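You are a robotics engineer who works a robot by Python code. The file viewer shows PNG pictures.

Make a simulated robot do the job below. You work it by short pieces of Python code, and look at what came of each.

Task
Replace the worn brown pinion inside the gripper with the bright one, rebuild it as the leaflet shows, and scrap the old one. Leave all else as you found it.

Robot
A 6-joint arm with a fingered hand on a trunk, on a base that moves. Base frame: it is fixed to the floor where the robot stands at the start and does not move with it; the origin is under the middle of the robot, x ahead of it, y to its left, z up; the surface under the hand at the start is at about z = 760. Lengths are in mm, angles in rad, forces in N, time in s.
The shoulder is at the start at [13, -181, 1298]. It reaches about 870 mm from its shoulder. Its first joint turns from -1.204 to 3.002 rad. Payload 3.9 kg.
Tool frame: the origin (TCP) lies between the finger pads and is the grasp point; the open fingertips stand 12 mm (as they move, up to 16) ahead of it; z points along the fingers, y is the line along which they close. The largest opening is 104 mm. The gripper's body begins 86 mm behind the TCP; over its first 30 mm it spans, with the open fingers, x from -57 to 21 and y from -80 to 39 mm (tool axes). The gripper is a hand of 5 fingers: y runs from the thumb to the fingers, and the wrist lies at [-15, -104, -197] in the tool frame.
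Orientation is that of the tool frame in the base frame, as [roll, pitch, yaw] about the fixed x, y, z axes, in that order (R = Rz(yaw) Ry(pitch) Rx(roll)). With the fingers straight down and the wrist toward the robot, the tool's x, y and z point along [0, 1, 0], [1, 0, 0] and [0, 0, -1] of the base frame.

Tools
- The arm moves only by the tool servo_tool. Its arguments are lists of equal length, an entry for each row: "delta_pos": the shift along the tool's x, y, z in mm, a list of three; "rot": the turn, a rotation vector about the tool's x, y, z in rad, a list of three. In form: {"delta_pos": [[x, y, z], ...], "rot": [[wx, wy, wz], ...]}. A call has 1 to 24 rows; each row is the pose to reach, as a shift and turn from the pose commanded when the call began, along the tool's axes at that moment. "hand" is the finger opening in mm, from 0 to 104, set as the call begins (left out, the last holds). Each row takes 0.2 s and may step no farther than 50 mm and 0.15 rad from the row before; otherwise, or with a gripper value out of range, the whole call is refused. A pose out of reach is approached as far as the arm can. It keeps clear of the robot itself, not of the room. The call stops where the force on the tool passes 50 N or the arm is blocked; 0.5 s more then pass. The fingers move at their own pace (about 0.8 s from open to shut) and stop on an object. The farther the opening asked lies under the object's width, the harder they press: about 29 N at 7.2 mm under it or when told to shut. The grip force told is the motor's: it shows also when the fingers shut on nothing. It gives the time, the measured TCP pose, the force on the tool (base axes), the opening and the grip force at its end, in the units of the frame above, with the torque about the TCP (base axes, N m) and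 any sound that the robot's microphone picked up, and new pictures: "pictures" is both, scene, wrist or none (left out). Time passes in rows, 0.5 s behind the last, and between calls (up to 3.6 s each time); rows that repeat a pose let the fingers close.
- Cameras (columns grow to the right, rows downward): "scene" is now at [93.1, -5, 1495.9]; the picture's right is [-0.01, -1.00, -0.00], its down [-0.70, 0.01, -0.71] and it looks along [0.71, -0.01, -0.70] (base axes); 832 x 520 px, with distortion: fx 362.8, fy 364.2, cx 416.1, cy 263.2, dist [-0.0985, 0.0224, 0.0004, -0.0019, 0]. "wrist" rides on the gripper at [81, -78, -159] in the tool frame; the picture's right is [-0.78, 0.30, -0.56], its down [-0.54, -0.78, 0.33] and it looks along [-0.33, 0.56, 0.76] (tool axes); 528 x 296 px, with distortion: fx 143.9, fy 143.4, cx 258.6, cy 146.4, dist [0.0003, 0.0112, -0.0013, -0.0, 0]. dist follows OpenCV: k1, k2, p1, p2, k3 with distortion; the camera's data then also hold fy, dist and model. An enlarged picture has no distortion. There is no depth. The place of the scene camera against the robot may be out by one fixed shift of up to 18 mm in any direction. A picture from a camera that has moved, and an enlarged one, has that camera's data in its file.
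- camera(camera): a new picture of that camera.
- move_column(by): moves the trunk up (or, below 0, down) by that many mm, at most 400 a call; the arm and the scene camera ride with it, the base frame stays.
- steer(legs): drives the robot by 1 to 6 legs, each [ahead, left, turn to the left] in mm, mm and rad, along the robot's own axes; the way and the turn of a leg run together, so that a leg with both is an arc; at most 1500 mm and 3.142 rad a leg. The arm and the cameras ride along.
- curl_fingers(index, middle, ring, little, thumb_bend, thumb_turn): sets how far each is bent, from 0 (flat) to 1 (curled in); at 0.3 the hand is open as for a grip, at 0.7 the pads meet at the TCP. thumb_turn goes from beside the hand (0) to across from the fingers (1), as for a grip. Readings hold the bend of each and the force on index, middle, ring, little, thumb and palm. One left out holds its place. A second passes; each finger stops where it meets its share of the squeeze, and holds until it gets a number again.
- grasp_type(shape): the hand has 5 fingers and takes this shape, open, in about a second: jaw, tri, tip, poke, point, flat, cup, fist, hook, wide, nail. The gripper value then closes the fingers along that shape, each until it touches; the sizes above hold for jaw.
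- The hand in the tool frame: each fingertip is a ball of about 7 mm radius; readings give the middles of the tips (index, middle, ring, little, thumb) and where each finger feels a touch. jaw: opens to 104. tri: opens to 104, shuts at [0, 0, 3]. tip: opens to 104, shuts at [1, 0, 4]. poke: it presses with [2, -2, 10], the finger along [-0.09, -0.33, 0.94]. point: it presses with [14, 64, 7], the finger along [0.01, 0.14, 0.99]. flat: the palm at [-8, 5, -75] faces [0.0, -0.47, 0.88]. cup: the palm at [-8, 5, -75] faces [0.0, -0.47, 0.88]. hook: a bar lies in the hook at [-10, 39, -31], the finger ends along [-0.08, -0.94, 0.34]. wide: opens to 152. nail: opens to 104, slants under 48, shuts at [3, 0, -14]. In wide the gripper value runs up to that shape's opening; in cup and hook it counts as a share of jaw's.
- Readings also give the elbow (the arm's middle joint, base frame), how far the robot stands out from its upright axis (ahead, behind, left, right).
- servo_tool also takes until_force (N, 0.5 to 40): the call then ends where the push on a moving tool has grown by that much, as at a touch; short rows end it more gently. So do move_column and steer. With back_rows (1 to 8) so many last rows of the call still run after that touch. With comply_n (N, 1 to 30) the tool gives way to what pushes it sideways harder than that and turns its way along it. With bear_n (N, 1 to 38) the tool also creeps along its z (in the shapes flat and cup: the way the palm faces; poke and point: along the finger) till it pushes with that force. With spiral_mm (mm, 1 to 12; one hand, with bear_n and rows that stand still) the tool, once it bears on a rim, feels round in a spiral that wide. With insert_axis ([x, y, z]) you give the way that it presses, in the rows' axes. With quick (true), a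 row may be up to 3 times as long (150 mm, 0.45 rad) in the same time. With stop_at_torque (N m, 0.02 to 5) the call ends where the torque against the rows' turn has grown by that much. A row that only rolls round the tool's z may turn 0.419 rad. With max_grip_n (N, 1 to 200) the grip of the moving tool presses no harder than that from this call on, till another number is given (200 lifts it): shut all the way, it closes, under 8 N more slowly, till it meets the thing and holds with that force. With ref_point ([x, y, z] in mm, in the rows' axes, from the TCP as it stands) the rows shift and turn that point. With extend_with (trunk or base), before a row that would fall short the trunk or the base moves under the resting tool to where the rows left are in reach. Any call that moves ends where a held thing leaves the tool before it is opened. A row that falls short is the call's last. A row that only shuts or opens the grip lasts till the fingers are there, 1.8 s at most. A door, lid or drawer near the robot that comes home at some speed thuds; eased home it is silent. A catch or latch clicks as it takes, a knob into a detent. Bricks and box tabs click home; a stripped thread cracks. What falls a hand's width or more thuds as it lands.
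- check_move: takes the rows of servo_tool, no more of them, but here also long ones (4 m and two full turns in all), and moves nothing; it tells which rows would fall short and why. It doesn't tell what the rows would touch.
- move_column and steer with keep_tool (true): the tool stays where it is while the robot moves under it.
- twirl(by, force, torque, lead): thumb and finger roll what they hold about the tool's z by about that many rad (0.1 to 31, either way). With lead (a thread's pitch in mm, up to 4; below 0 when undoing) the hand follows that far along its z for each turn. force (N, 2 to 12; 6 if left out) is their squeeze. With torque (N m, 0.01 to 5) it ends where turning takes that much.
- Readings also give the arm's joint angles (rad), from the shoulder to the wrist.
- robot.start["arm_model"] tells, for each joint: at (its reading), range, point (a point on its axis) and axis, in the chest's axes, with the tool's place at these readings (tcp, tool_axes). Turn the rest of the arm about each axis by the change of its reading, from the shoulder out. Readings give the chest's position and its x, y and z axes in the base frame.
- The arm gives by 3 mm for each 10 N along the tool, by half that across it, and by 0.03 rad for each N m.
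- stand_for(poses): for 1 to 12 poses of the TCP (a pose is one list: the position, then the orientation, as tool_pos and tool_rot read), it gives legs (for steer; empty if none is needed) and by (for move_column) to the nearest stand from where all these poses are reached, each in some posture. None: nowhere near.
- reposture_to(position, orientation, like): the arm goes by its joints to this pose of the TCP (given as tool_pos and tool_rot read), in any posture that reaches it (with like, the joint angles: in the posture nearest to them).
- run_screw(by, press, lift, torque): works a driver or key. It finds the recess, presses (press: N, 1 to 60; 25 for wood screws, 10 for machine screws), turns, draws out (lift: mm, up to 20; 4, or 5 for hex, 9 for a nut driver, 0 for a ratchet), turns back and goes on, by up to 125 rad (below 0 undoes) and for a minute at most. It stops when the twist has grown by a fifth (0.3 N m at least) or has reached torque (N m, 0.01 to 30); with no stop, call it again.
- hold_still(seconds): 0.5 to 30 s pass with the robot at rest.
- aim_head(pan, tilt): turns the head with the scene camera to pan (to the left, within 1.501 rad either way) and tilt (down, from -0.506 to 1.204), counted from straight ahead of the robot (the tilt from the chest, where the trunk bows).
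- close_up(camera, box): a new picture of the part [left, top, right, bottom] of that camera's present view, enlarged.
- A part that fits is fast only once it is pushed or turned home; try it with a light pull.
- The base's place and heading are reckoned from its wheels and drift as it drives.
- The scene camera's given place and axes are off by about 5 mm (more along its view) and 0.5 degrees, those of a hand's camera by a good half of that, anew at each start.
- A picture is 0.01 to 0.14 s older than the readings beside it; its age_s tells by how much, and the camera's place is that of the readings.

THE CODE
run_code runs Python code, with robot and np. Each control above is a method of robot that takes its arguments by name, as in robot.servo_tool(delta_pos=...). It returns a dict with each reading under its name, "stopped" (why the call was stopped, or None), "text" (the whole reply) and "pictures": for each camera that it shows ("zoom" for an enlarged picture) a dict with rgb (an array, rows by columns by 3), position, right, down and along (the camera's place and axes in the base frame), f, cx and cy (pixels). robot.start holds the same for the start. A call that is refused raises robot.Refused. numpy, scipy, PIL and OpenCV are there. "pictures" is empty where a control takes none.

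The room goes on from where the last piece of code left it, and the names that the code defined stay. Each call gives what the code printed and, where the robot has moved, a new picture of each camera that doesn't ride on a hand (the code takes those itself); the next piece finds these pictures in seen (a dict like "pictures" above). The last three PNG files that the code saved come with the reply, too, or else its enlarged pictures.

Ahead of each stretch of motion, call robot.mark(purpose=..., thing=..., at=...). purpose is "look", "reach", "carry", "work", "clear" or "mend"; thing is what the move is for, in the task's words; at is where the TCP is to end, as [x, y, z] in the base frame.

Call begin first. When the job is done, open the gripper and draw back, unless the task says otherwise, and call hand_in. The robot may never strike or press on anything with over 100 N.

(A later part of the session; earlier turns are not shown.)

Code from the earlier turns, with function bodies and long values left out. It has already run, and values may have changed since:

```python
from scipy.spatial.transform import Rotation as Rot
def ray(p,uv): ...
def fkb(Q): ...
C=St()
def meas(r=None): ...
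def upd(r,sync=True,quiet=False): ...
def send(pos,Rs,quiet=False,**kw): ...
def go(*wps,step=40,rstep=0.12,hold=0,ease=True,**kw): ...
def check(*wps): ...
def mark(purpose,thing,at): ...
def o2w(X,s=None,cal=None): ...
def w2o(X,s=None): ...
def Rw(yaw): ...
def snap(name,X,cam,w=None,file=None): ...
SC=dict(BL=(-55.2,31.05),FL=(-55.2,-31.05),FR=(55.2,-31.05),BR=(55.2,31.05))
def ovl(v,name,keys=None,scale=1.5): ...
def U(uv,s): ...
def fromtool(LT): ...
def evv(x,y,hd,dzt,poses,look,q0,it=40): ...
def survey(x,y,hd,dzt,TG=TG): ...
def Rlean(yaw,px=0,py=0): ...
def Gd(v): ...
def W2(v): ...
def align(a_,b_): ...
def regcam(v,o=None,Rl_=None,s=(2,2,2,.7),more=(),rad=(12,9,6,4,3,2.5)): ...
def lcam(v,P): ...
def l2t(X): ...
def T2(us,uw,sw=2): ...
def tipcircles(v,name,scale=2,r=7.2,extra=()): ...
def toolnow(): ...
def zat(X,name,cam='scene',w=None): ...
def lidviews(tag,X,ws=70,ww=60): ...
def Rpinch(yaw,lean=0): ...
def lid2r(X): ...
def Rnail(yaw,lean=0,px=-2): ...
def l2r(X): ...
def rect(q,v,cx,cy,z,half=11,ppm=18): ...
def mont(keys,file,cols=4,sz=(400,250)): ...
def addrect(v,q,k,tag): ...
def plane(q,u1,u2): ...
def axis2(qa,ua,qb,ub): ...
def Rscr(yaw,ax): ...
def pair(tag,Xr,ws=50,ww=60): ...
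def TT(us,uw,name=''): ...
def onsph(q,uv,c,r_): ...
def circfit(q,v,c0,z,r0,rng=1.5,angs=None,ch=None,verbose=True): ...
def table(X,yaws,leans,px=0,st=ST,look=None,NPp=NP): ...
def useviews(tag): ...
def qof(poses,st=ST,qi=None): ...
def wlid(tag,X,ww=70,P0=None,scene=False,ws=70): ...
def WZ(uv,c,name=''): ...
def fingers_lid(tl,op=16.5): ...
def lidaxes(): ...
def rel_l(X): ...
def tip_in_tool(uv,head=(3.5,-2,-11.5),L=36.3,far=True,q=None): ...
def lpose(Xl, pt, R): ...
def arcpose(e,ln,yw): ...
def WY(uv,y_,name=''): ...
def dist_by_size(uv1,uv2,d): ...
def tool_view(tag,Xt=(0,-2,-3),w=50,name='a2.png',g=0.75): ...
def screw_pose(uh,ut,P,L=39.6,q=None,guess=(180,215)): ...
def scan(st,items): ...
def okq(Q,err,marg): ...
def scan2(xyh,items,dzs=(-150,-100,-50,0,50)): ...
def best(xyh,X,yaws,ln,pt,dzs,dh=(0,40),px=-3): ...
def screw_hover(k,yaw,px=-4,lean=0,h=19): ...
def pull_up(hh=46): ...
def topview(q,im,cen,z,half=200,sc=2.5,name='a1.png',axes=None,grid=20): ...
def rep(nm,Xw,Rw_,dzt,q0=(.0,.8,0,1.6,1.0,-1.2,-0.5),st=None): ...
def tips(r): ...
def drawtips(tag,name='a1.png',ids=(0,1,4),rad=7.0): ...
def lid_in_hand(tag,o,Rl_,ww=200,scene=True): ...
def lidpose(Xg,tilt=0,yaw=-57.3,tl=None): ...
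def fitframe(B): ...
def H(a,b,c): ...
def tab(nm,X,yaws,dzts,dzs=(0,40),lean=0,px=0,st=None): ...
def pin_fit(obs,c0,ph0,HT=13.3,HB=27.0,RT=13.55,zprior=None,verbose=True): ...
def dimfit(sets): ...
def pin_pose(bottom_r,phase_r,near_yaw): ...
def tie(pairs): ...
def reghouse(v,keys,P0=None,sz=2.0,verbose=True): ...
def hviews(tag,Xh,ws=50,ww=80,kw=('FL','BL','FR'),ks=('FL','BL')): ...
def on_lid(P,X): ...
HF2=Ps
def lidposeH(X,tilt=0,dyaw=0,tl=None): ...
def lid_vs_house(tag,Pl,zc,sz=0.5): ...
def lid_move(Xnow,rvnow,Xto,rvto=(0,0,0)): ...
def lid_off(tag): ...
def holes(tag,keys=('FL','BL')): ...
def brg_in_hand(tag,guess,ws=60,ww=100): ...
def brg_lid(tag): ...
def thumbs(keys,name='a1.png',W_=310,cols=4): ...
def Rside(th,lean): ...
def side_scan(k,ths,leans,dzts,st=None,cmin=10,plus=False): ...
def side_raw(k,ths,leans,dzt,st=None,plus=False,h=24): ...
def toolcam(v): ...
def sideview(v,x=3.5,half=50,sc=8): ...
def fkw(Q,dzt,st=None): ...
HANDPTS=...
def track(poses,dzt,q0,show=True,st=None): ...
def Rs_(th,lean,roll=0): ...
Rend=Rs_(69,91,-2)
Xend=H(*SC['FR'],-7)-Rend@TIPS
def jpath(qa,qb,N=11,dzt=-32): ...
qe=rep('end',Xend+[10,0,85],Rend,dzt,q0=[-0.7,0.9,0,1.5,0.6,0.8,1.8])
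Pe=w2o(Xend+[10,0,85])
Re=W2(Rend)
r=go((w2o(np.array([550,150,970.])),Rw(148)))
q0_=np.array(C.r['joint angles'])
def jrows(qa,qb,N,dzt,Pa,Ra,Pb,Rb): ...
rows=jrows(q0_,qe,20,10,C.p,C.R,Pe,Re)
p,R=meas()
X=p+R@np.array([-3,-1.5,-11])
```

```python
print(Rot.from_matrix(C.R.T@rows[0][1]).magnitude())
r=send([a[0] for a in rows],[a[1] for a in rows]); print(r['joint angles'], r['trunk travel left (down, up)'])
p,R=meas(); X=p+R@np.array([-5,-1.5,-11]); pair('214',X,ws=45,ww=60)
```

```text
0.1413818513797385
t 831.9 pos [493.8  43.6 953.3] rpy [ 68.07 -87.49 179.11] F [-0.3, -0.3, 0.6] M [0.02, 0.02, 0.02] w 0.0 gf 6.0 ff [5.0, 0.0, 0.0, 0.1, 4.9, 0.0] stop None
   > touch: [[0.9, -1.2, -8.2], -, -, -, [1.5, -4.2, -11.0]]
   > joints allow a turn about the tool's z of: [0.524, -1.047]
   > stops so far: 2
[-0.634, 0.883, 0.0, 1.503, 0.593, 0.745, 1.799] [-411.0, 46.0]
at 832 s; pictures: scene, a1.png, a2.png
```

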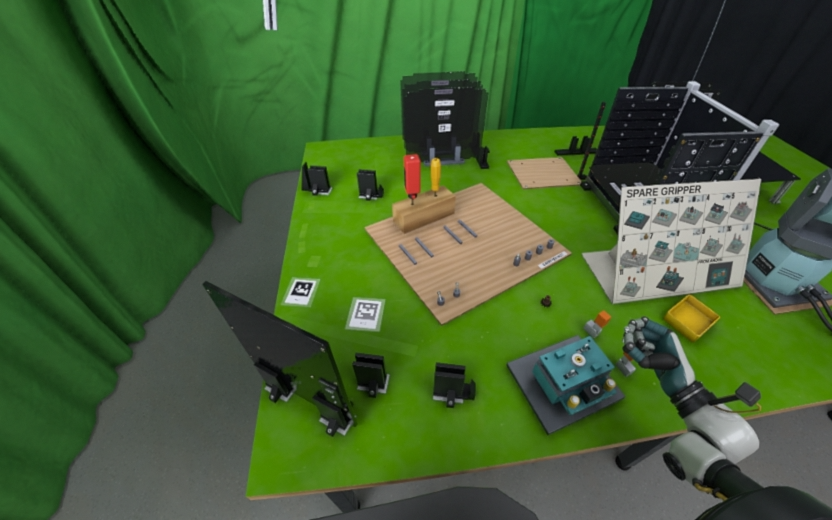

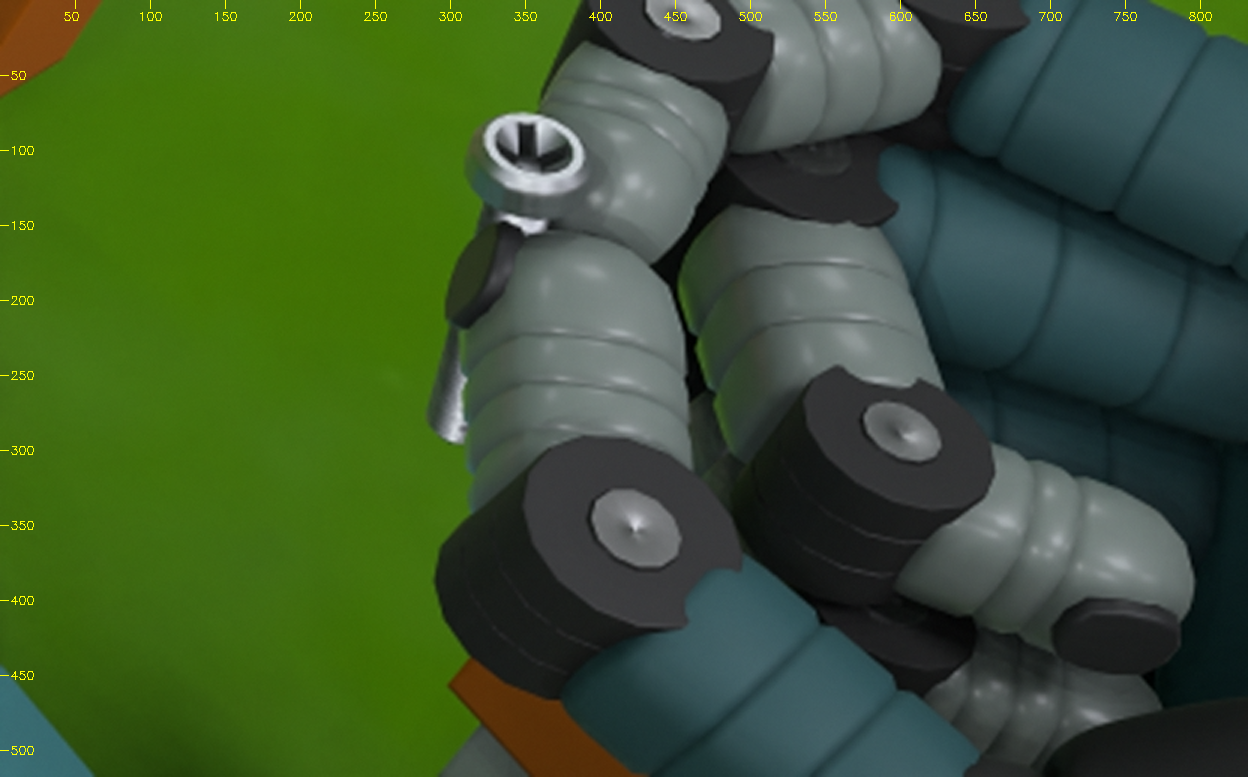

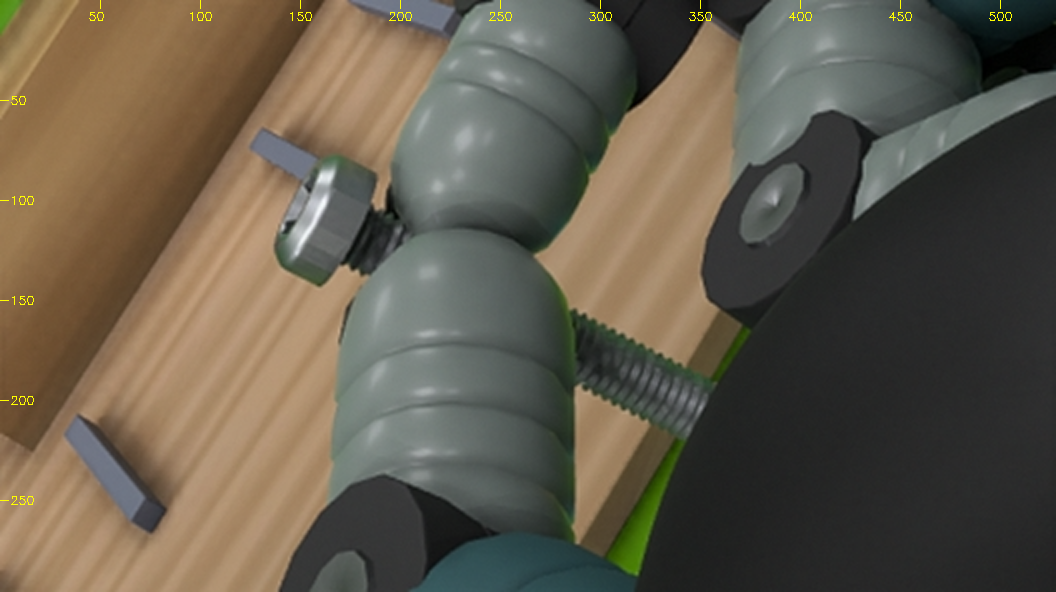

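```python
Xh=TT((528,166),(326,220),'head')
d=axis2(C.qs,[U((528,166),1.5),U((453,422),1.5)],C.qw,[U((326,220),2),U((700,408),2)])
print(d, C.tl[1].T@d)
o,v=ray(C.qs,U((452,426),1.5)); A=np.c_[d,-v]; s=np.linalg.lstsq(A,o-Xh,rcond=None)[0]; Xt=Xh+s[0]*d; print('len',s[0],'tip tool',l2t(Xt))
g=w2o(H(30,-10,0)); a=snap('sL214',g,'scene',w=110); ovl(a,'a1.png',keys=['x'])
from PIL import Image
w=robot.camera(camera='wrist')['pictures']['wrist']; Image.fromarray(w['rgb']).resize((1056,592),Image.LANCZOS).save('a2.png')
```

```text
head [488.8  38.6 963.7] tool [10.7 -2.8 -7. ] err 0.1
[-0.07 -0.2  -0.98] [-0.97 -0.02 -0.23]
len 35.99931819858564 tip tool [-24.37  -3.57 -15.16]
at 832 s; pictures: a1.png, a2.png
```

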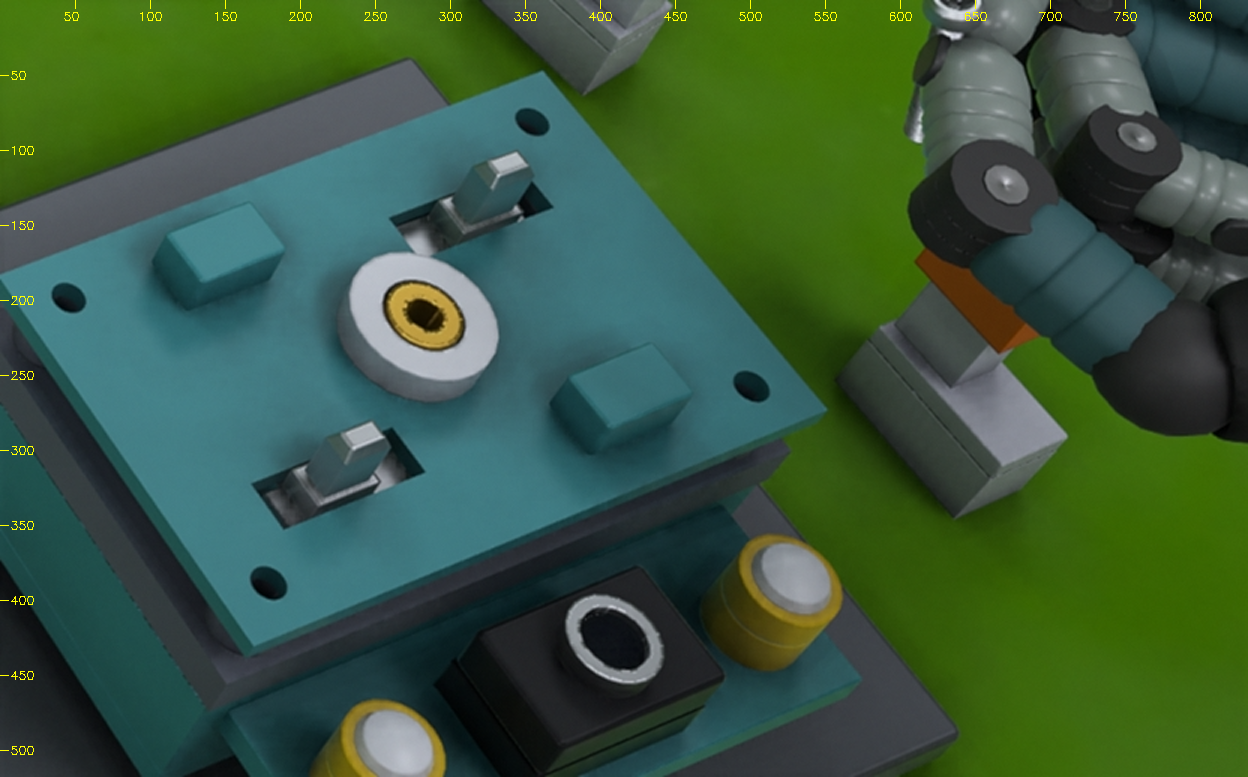

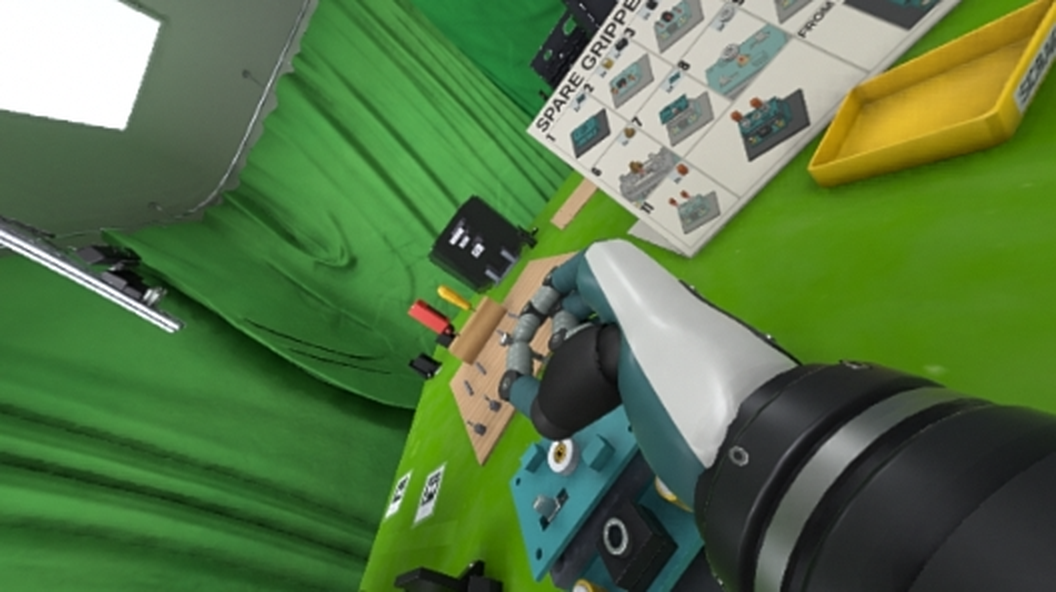

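```python
TIPS=np.array([-24.0,-3.5,-15.0]); AXS=np.array([.974,.02,.226])
Rend=Rs_(73,92,0); print((Rend@AXS).round(2))
X1=H(*SC['FR'],14)-Rend@TIPS
rep('hover',X1,Rend,10,q0=C.r['joint angles']); rep('in',X1-[0,0,28],Rend,10,q0=C.r['joint angles'])
# clearance to the left grey finger (top 838)
for dz in (0,-28):
    P_=X1+[0,0,dz]+HANDPTS@Rend.T; print([(int(np.hypot(*(a[:2]-[522,-30]))),int(a[2])) for a in P_])
mark('carry','screw to the front right hole',w2o(X1))
r=go((w2o(X1),W2(Rend)),step=20,until_force=4)
print(r['joint angles'])
lidviews('215',H(*SC['FR'],20),ws=50,ww=70)
```

```text
[0.08 0.18 0.98]
hover    10 err 0.0 marg 0.78 sv 46 vis 44 [-0.37  0.67  0.    1.05  0.08  0.98  2.16] {'grip': 53, 'table': 55}
in       10 err 0.0 marg 0.81 sv 41 vis 44 [-0.25  0.6   0.    0.84 -0.03  1.09  2.19] {'grip': 53, 'table': 28}
[(96, 893), (94, 862), (84, 872), (49, 854), (50, 837), (75, 829), (135, 830), (35, 911), (146, 910), (174, 990), (203, 965), (58, 893), (125, 892), (213, 828), (215, 908)]
[(96, 865), (94, 834), (84, 844), (49, 826), (50, 809), (75, 801), (135, 802), (35, 883), (146, 882), (174, 962), (203, 937), (58, 865), (125, 864), (213, 800), (215, 880)]
t 835.6 pos [485.1  44.3 892.3] rpy [  12.03  -88.18 -121.01] F [-0.3, -0.3, -0.8] M [0.02, 0.01, 0.0] w 0.0 gf 6.1 ff [5.2, 0.0, 0.0, 0.0, 5.2, 0.1] stop None
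   > touch: [[1.5, -1.1, -8.9], -, -, -, [0.7, -4.2, -10.4]]
   > joints allow a turn about the tool's z of: [0.698, -0.524]
   > stops so far: 2
[-0.372, 0.672, 0.0, 1.07, 0.086, 0.958, 2.149]
n [592] med 0.46 x=464.44(0.07) y=110.58(0.08) z=852.32(0.05) yaw=-58.01(0.08)
n [272] med 0.31 x=463.49(0.36) y=111.86(0.79) z=853.30(0.47) yaw=-58.24(0.37)
at 836 s; pictures: scene, a1.png, a2.png
```

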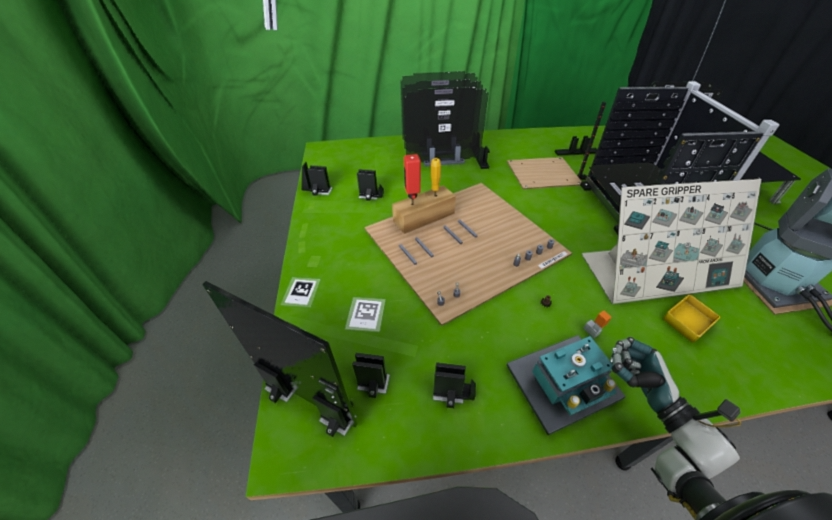

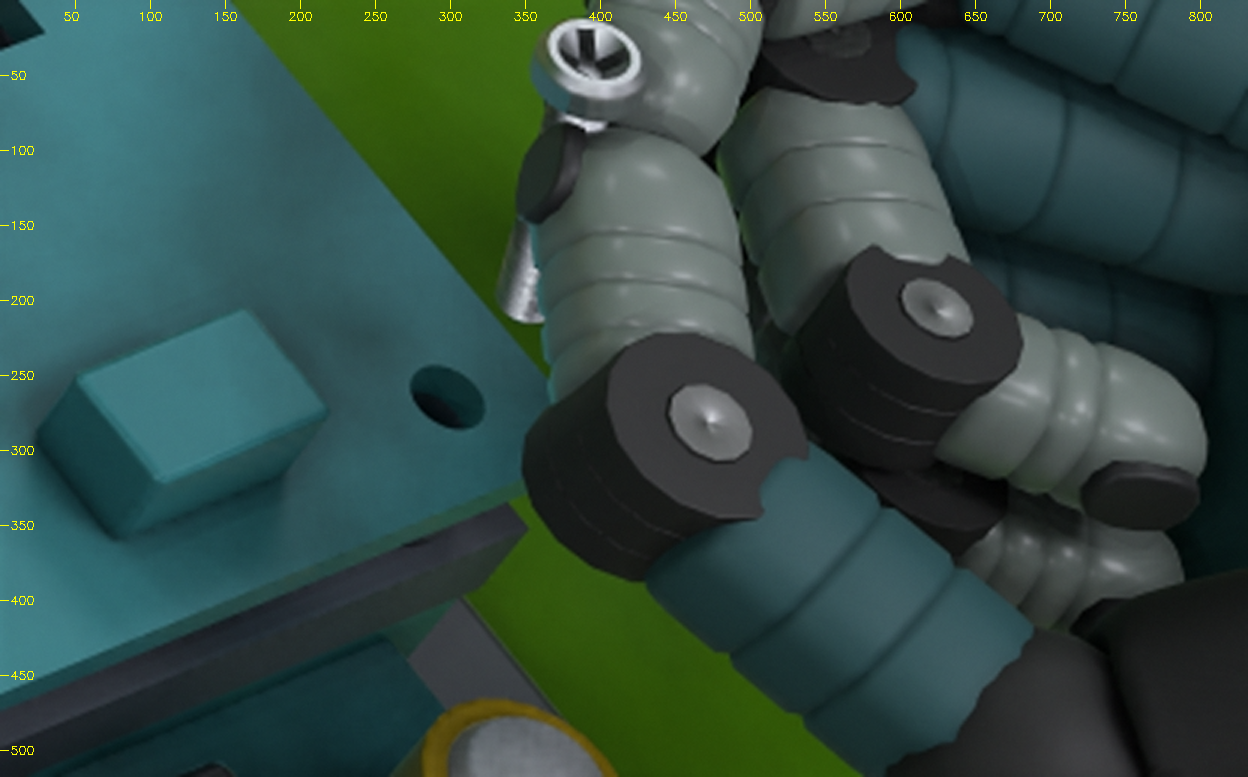

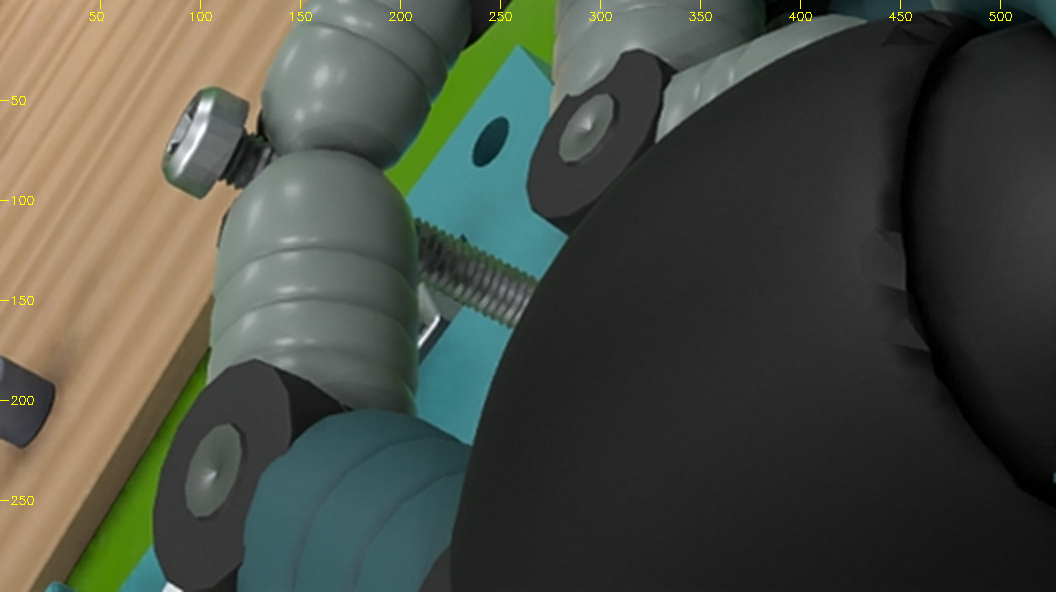

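```python
Xh=T2((589,77),(205,142))
d=axis2(C.qs,[U((589,77),1.5),U((523,300),1.5)],C.qw,[U((205,142),2),U((525,303),2)]); print(d,C.tl[1].T@d)
def along(X0,d,uv):
    o,v=ray(C.qs,U(uv,1.5)); s=np.linalg.lstsq(np.c_[d,-v],o-X0,rcond=None)[0]; return X0+s[0]*d,s[0]
Xt,s=along(Xh,d,(523,303)); print(Xt,s,l2t(Xt))
o,v=ray(C.qs,U((447,397),1.5)); print('hole',o-v*o[2]/v[2], SC['FR'], 'view',v)
print('model tip', (o2w(meas()[0]+meas()[1]@TIPS)-HF2[0])@HF2[1])
print('lid xyz of tool pts'); 
for P_ in ((-17,3,-24),(-26,3,-31),(-26,20,-31),(-42,3,-39)): print(P_,(C.tl[0]+C.tl[1]@P_-Xt).round(1))
```

```text
lid [ 52.4 -24.9  49.8] tool [11.  -3.4 -7.9] err 0.4
[ 0.12 -0.16 -0.98] [-0.97 -0.02 -0.23]
[ 56.52 -30.58  15.57] 34.88997566550995 [-22.9   -4.31 -15.99]
hole [ 54.78 -31.16   0.  ] (55.2, -31.05) view [ 0.58  0.23 -0.79]
model tip [ 55.19 -32.76  15.53]
lid xyz of tool pts
(-17, 3, -24) [10.9 -1.4  5.7]
(-26, 3, -31) [15.3 -6.4 -3.6]
(-26, 20, -31) [28.1  4.8 -3.5]
(-42, 3, -39) [ 20.3 -12.  -19.8]
at 836 s; pictures: none, as the robot has not moved
```

```python
LA=lidaxes(); dl=np.array([55.0,-31.1,2.5])-Xt
r=go((C.p+LA@dl,C.R),step=6,until_force=2.5)
lidviews('216',H(*SC['FR'],14),ws=45,ww=70)
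```

```text
t 836.8 pos [484.6  48.1 877.8] rpy [  12.03  -88.18 -121.01] F [-1.6, 0.1, 0.0] M [-0.01, 0.0, 0.03] w 0.0 gf 5.8 ff [5.2, 0.1, 0.0, 0.0, 5.1, 0.0] stop None
   > touch: [[1.1, -1.8, -9.0], -, -, -, [0.6, -3.7, -11.9]]
   > joints allow a turn about the tool's z of: [0.698, -0.349]
   > stops so far: 2
n [569] med 0.45 x=464.37(0.07) y=110.60(0.08) z=852.32(0.05) yaw=-58.03(0.08)
n [291] med 0.30 x=462.81(0.38) y=111.84(0.63) z=853.39(0.36) yaw=-58.21(0.40)
at 837 s; pictures: scene, a1.png, a2.png
```

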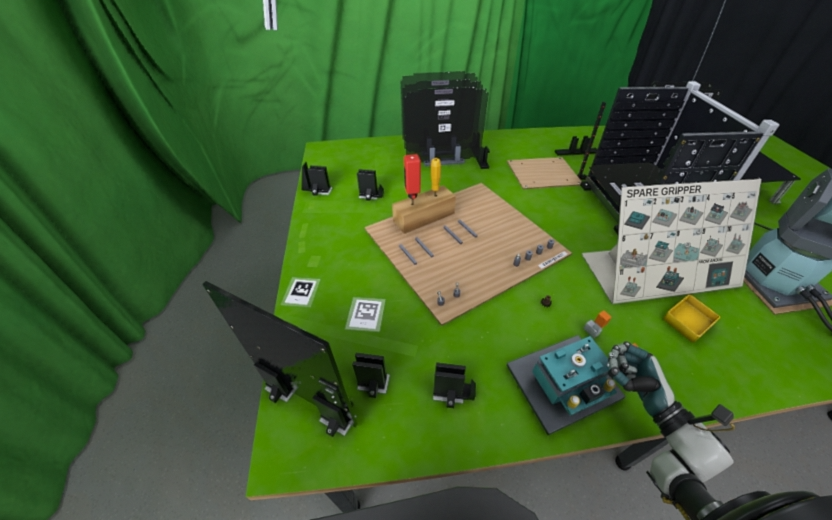

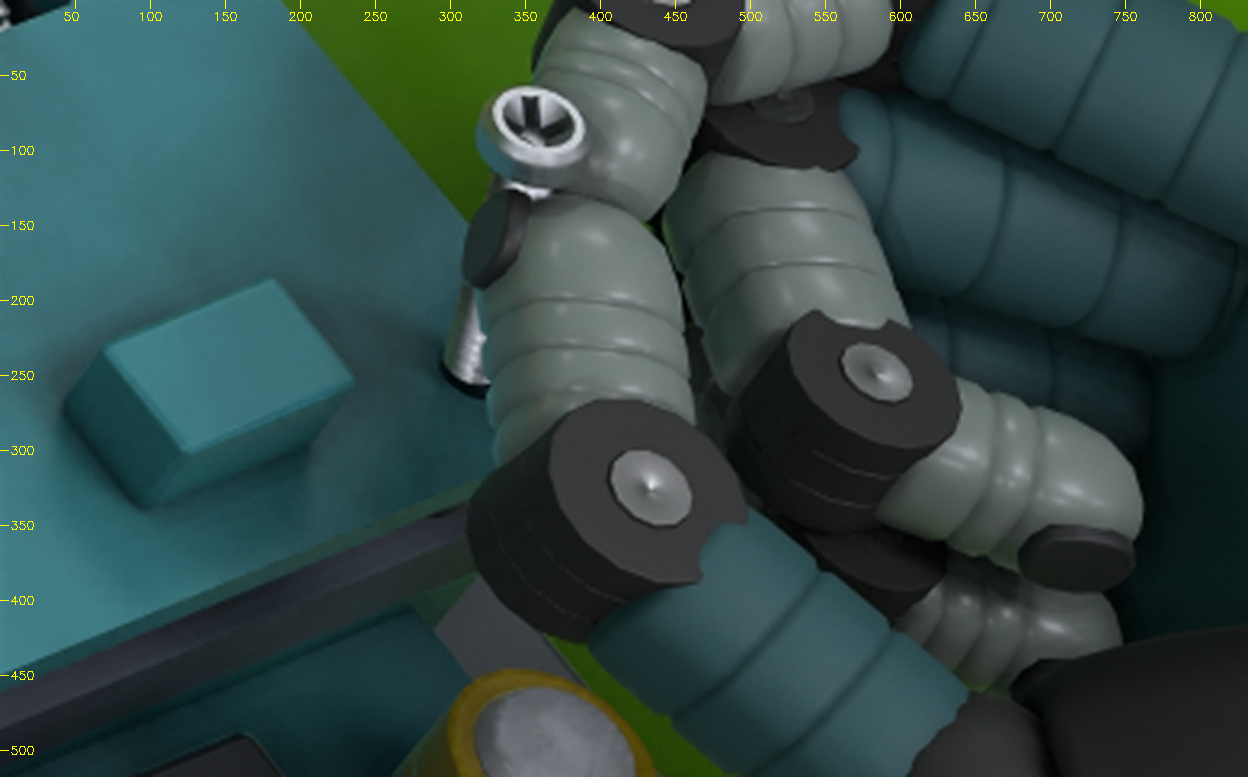

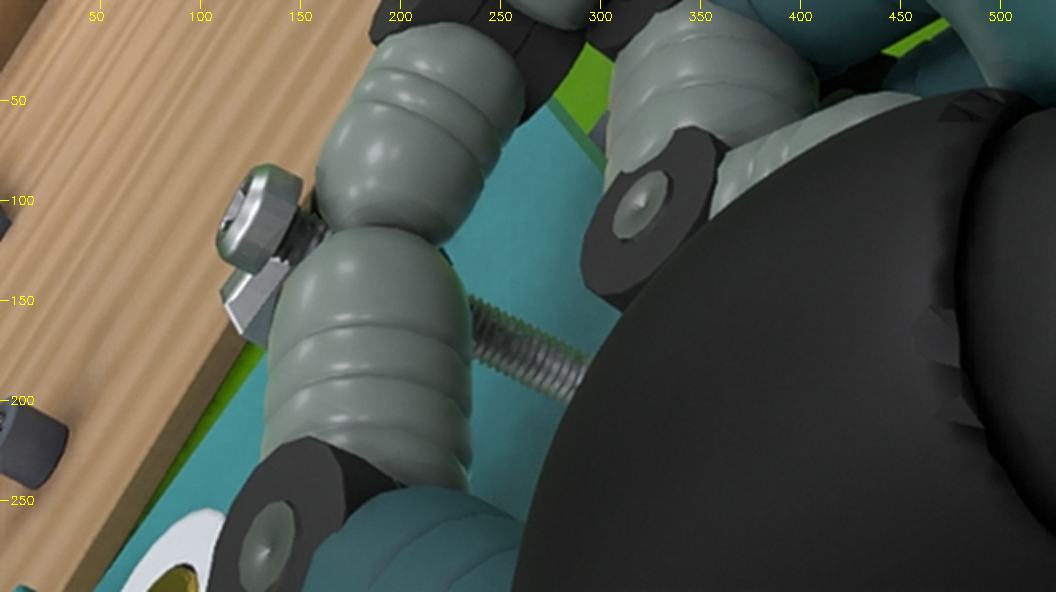

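```python
Xh=T2((533,145),(259,219))
d=axis2(C.qs,[U((533,145),1.5),U((473,363),1.5)],C.qw,[U((259,219),2),U((578,380),2)]); print(d,C.tl[1].T@d)
Xt,s=along(Xh,d,(472,367)); print(Xt,s,l2t(Xt))
a=snap('z216',w2o(H(*SC['FR'],2)),'scene',w=18); ovl(a,'a1.png',keys=['x'])
```

```text
lid [ 49.6 -25.5  35.6] tool [10.7 -3.3 -7.5] err 0.5
[ 0.12 -0.17 -0.98] [-0.97 -0.03 -0.24]
[ 53.79 -31.47   1.26] 35.14904782754918 [-23.38  -4.34 -15.85]
at 837 s; pictures: a1.png
```

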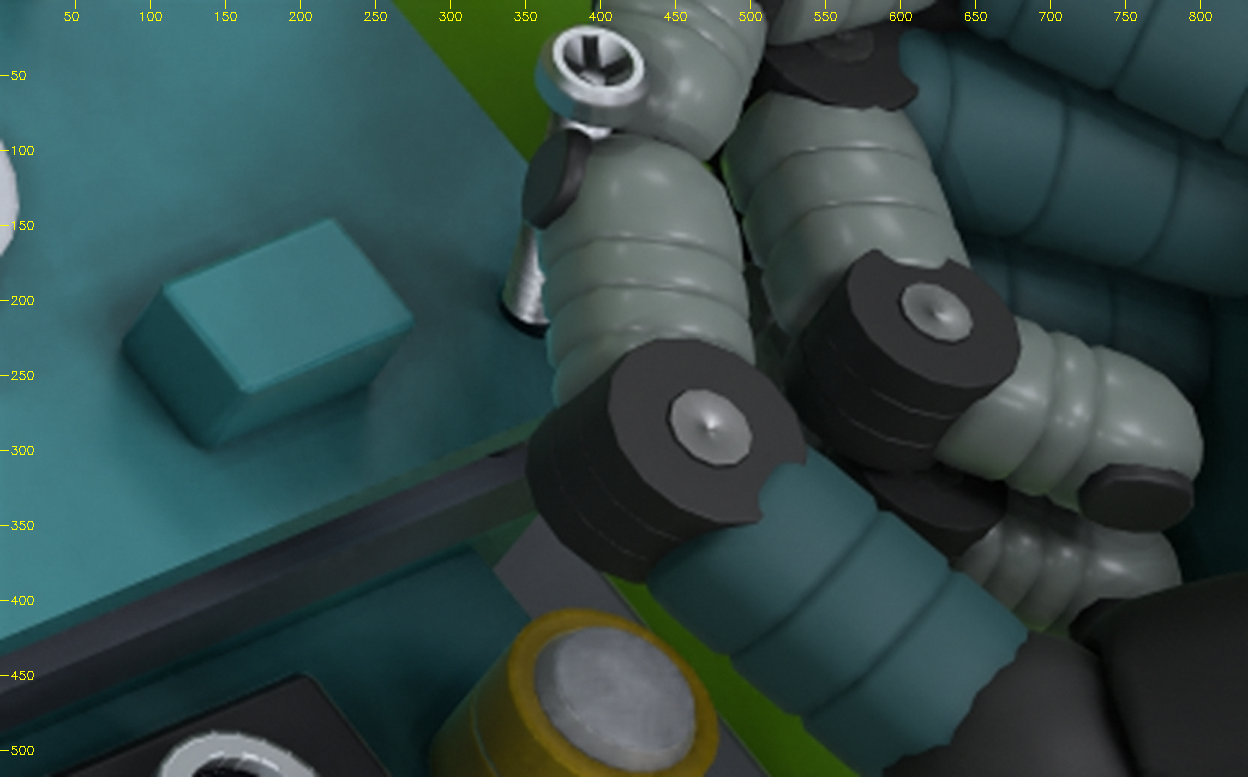

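```python
LA=lidaxes(); p0=C.p.copy()
mark('work','screw into the front right hole',p0+LA@[1.4,0,-5.5])
r=send([p0+LA@np.array(d_) for d_ in ([1.1,.35,-.3],[1.1,.35,-1.8],[1.2,.2,-3.6],[1.5,-.1,-5.5])],[C.R]*4,until_force=2.5)
lidviews('217',H(*SC['FR'],12),ws=45,ww=70)
```

```text
t 838.0 pos [484.4  44.6 871.9] rpy [  12.03  -88.18 -121.01] F [-0.1, 0.2, -1.3] M [-0.04, -0.01, 0.01] w 0.0 gf 5.9 ff [5.1, 0.0, 0.0, 0.0, 5.1, 0.1] stop None
   > touch: [[1.0, -0.9, -8.5], -, -, -, [1.2, -3.7, -11.2]]
   > joints allow a turn about the tool's z of: [0.698, -0.349]
   > stops so far: 2
n [576] med 0.43 x=464.41(0.07) y=110.59(0.08) z=852.32(0.05) yaw=-58.01(0.08)
n [318] med 0.33 x=464.47(0.40) y=110.87(0.76) z=853.36(0.38) yaw=-58.34(0.35)
at 838 s; pictures: scene, a1.png, a2.png
```

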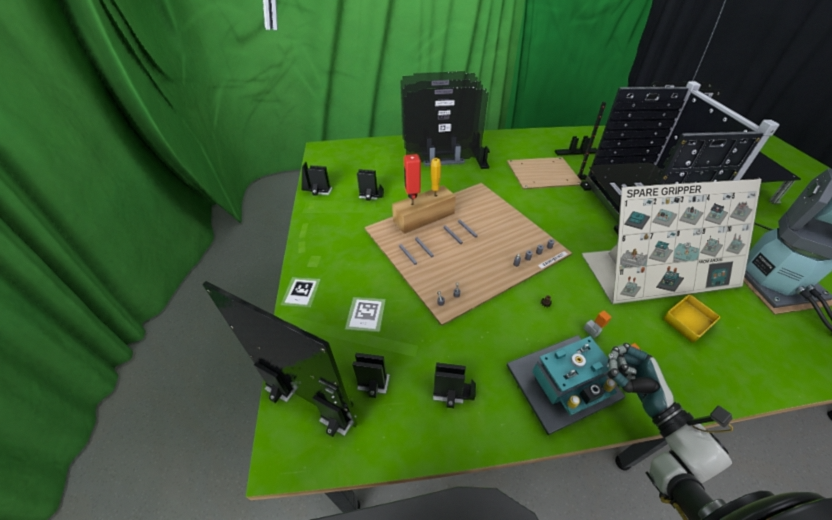

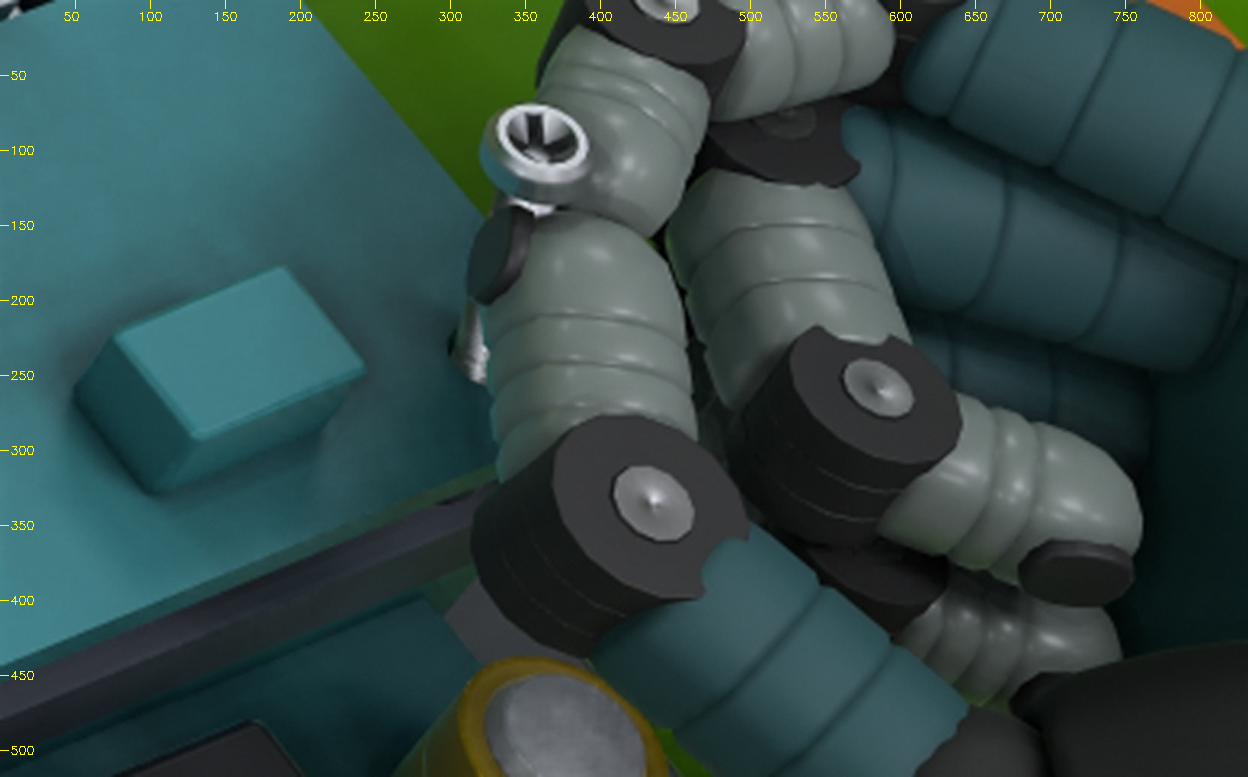

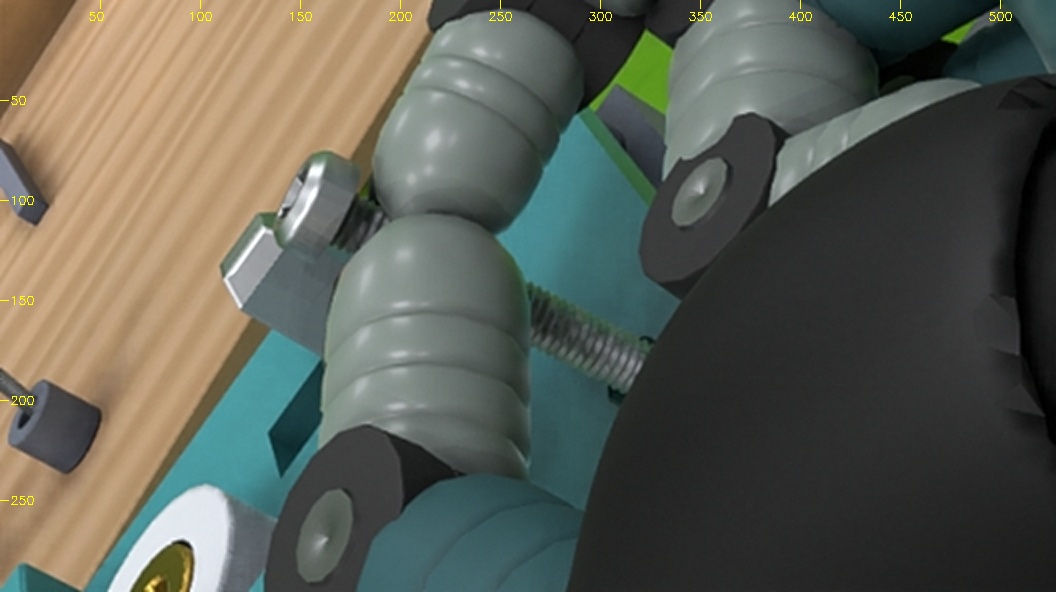

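```python
Xh=T2((538,162),(317,206)); LA=lidaxes(); p0=C.p.copy()
e=np.array([54.9,-31.15])-Xh[:2]; print(e); e=e*0.68
r=send([p0+LA@np.r_[e*f,z] for f,z in ((.3,-.7),(.6,-1.8),(.9,-3.2),(1,-5))],[C.R]*4,until_force=2.5)
lidviews('218',H(*SC['FR'],10),ws=45,ww=70)
```

```text
lid [ 51.6 -25.8  29.7] tool [11.  -3.5 -7.9] err 0.5
[ 3.28 -5.33]
t 839.1 pos [482.9  43.3 870.9] rpy [  12.03  -88.18 -121.01] F [0.8, 0.4, -0.2] M [0.0, 0.0, -0.01] w 0.0 gf 6.4 ff [4.8, 0.1, 0.0, 0.0, 4.9, 0.0] stop stopped in row 3: the force on the tool changed by as much as was asked; the commanded pose now lies on the row's line, as far along as the tool got
   > touch: [[0.9, -1.0, -8.4], -, -, -, [2.8, -3.3, -10.3]]
   > joints allow a turn about the tool's z of: [0.698, -0.349]
   > stops so far: 2
   > stopped in row 3: the force on the tool changed by as much as was asked; the commanded pose now lies on the row's line, as far along as the tool got
n [577] med 0.46 x=464.38(0.07) y=110.63(0.08) z=852.32(0.05) yaw=-58.04(0.08)
n [325] med 0.29 x=464.25(0.40) y=111.40(0.73) z=851.70(0.37) yaw=-58.34(0.34)
at 839 s; pictures: scene, a1.png, a2.png
```

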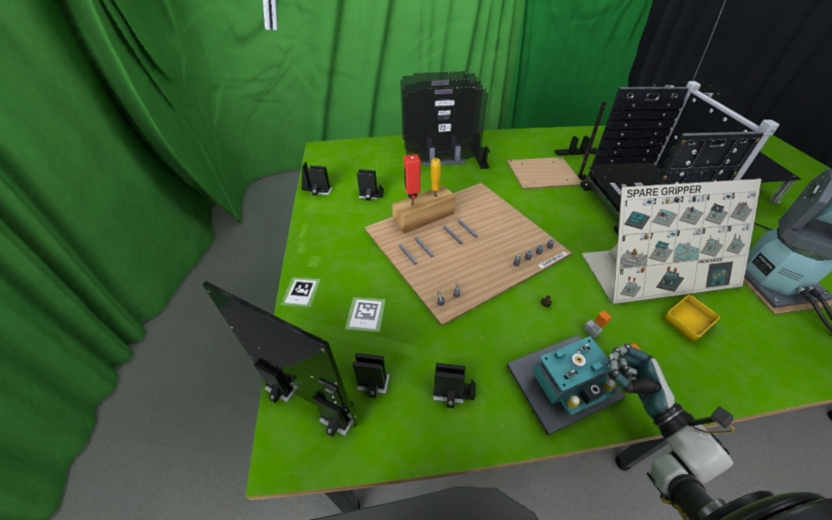

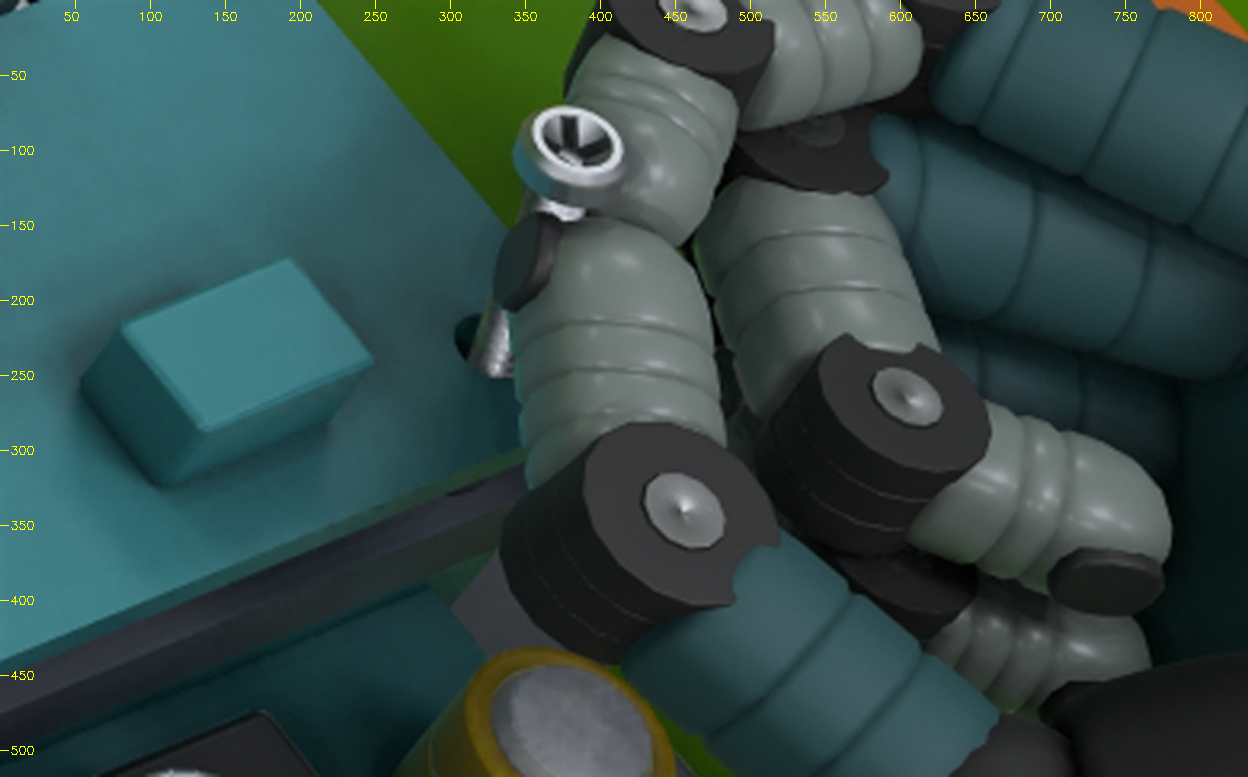

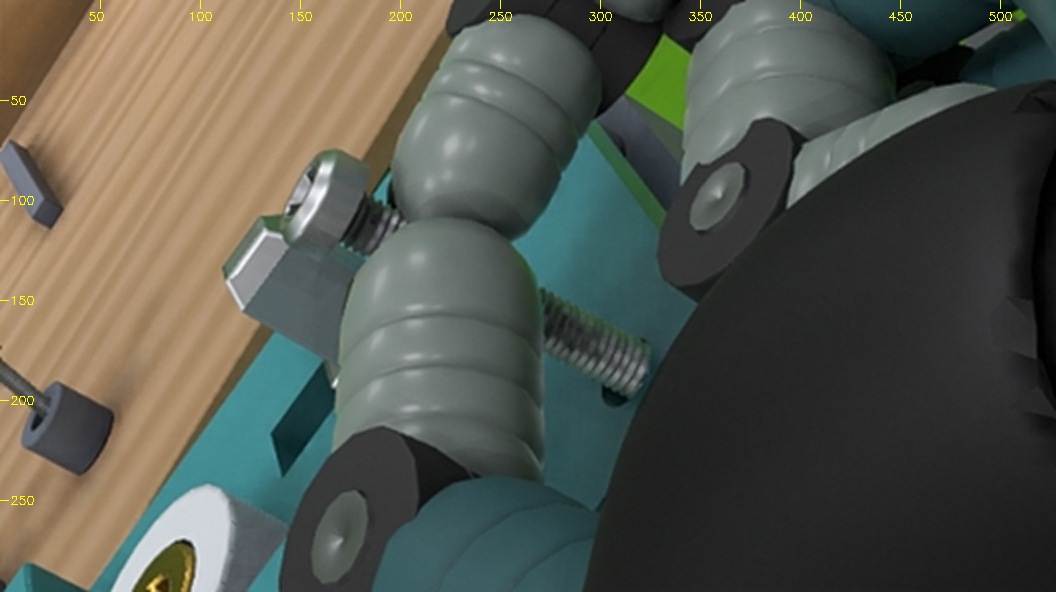

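```python
Xh=T2((572,166),(326,202))
d=axis2(C.qs,[U((572,166),1.5),U((503,350),1.5)],C.qw,[U((326,202),2),U((625,366),2)]); print(d,C.tl[1].T@d)
for c_ in (0,-4.6): print(c_,Xh+d*(c_-Xh[2])/d[2])
print(Xh+35*d)
```

```text
lid [ 53.1 -27.7  29.7] tool [12.  -3.5 -8. ] err 0.6
[ 0.08 -0.14 -0.99] [-0.98 -0.04 -0.19]
0 [ 55.4  -32.06   0.  ]
-4.6 [ 55.75 -32.74  -4.6 ]
[ 55.77 -32.77  -4.84]
at 839 s; pictures: none, as the robot has not moved
```

```python
LA=lidaxes(); p0=C.p.copy(); e=np.array([1.7,-3.5])
r=send([p0+LA@np.r_[e*f,z] for f,z in ((.45,.5),(.85,.5),(1,0),(1,-2),(.95,-4),(.9,-6))],[C.R]*6,until_force=3)
lidviews('219',H(*SC['FR'],10),ws=45,ww=70)
```

```text
t 841.0 pos [483.6  38.2 869.9] rpy [  12.03  -88.18 -121.01] F [-0.1, -0.1, 0.0] M [0.01, -0.01, -0.03] w 0.0 gf 6.7 ff [5.5, 0.1, 0.0, 0.0, 7.0, 0.0] stop stopped in row 6: the force on the tool changed by as much as was asked; the commanded pose now lies on the row's line, as far along as the tool got
   > touch: [[0.0, -1.6, -8.8], -, -, -, [1.5, -5.7, -9.4]]
   > joints allow a turn about the tool's z of: [0.698, -0.349]
   > stops so far: 2
   > stopped in row 6: the force on the tool changed by as much as was asked; the commanded pose now lies on the row's line, as far along as the tool got
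n [577] med 0.48 x=464.06(0.07) y=110.27(0.08) z=852.32(0.05) yaw=-58.37(0.08)
n [355] med 0.29 x=464.37(0.41) y=110.43(0.84) z=852.62(0.39) yaw=-58.50(0.31)
at 841 s; pictures: scene, a1.png, a2.png
```

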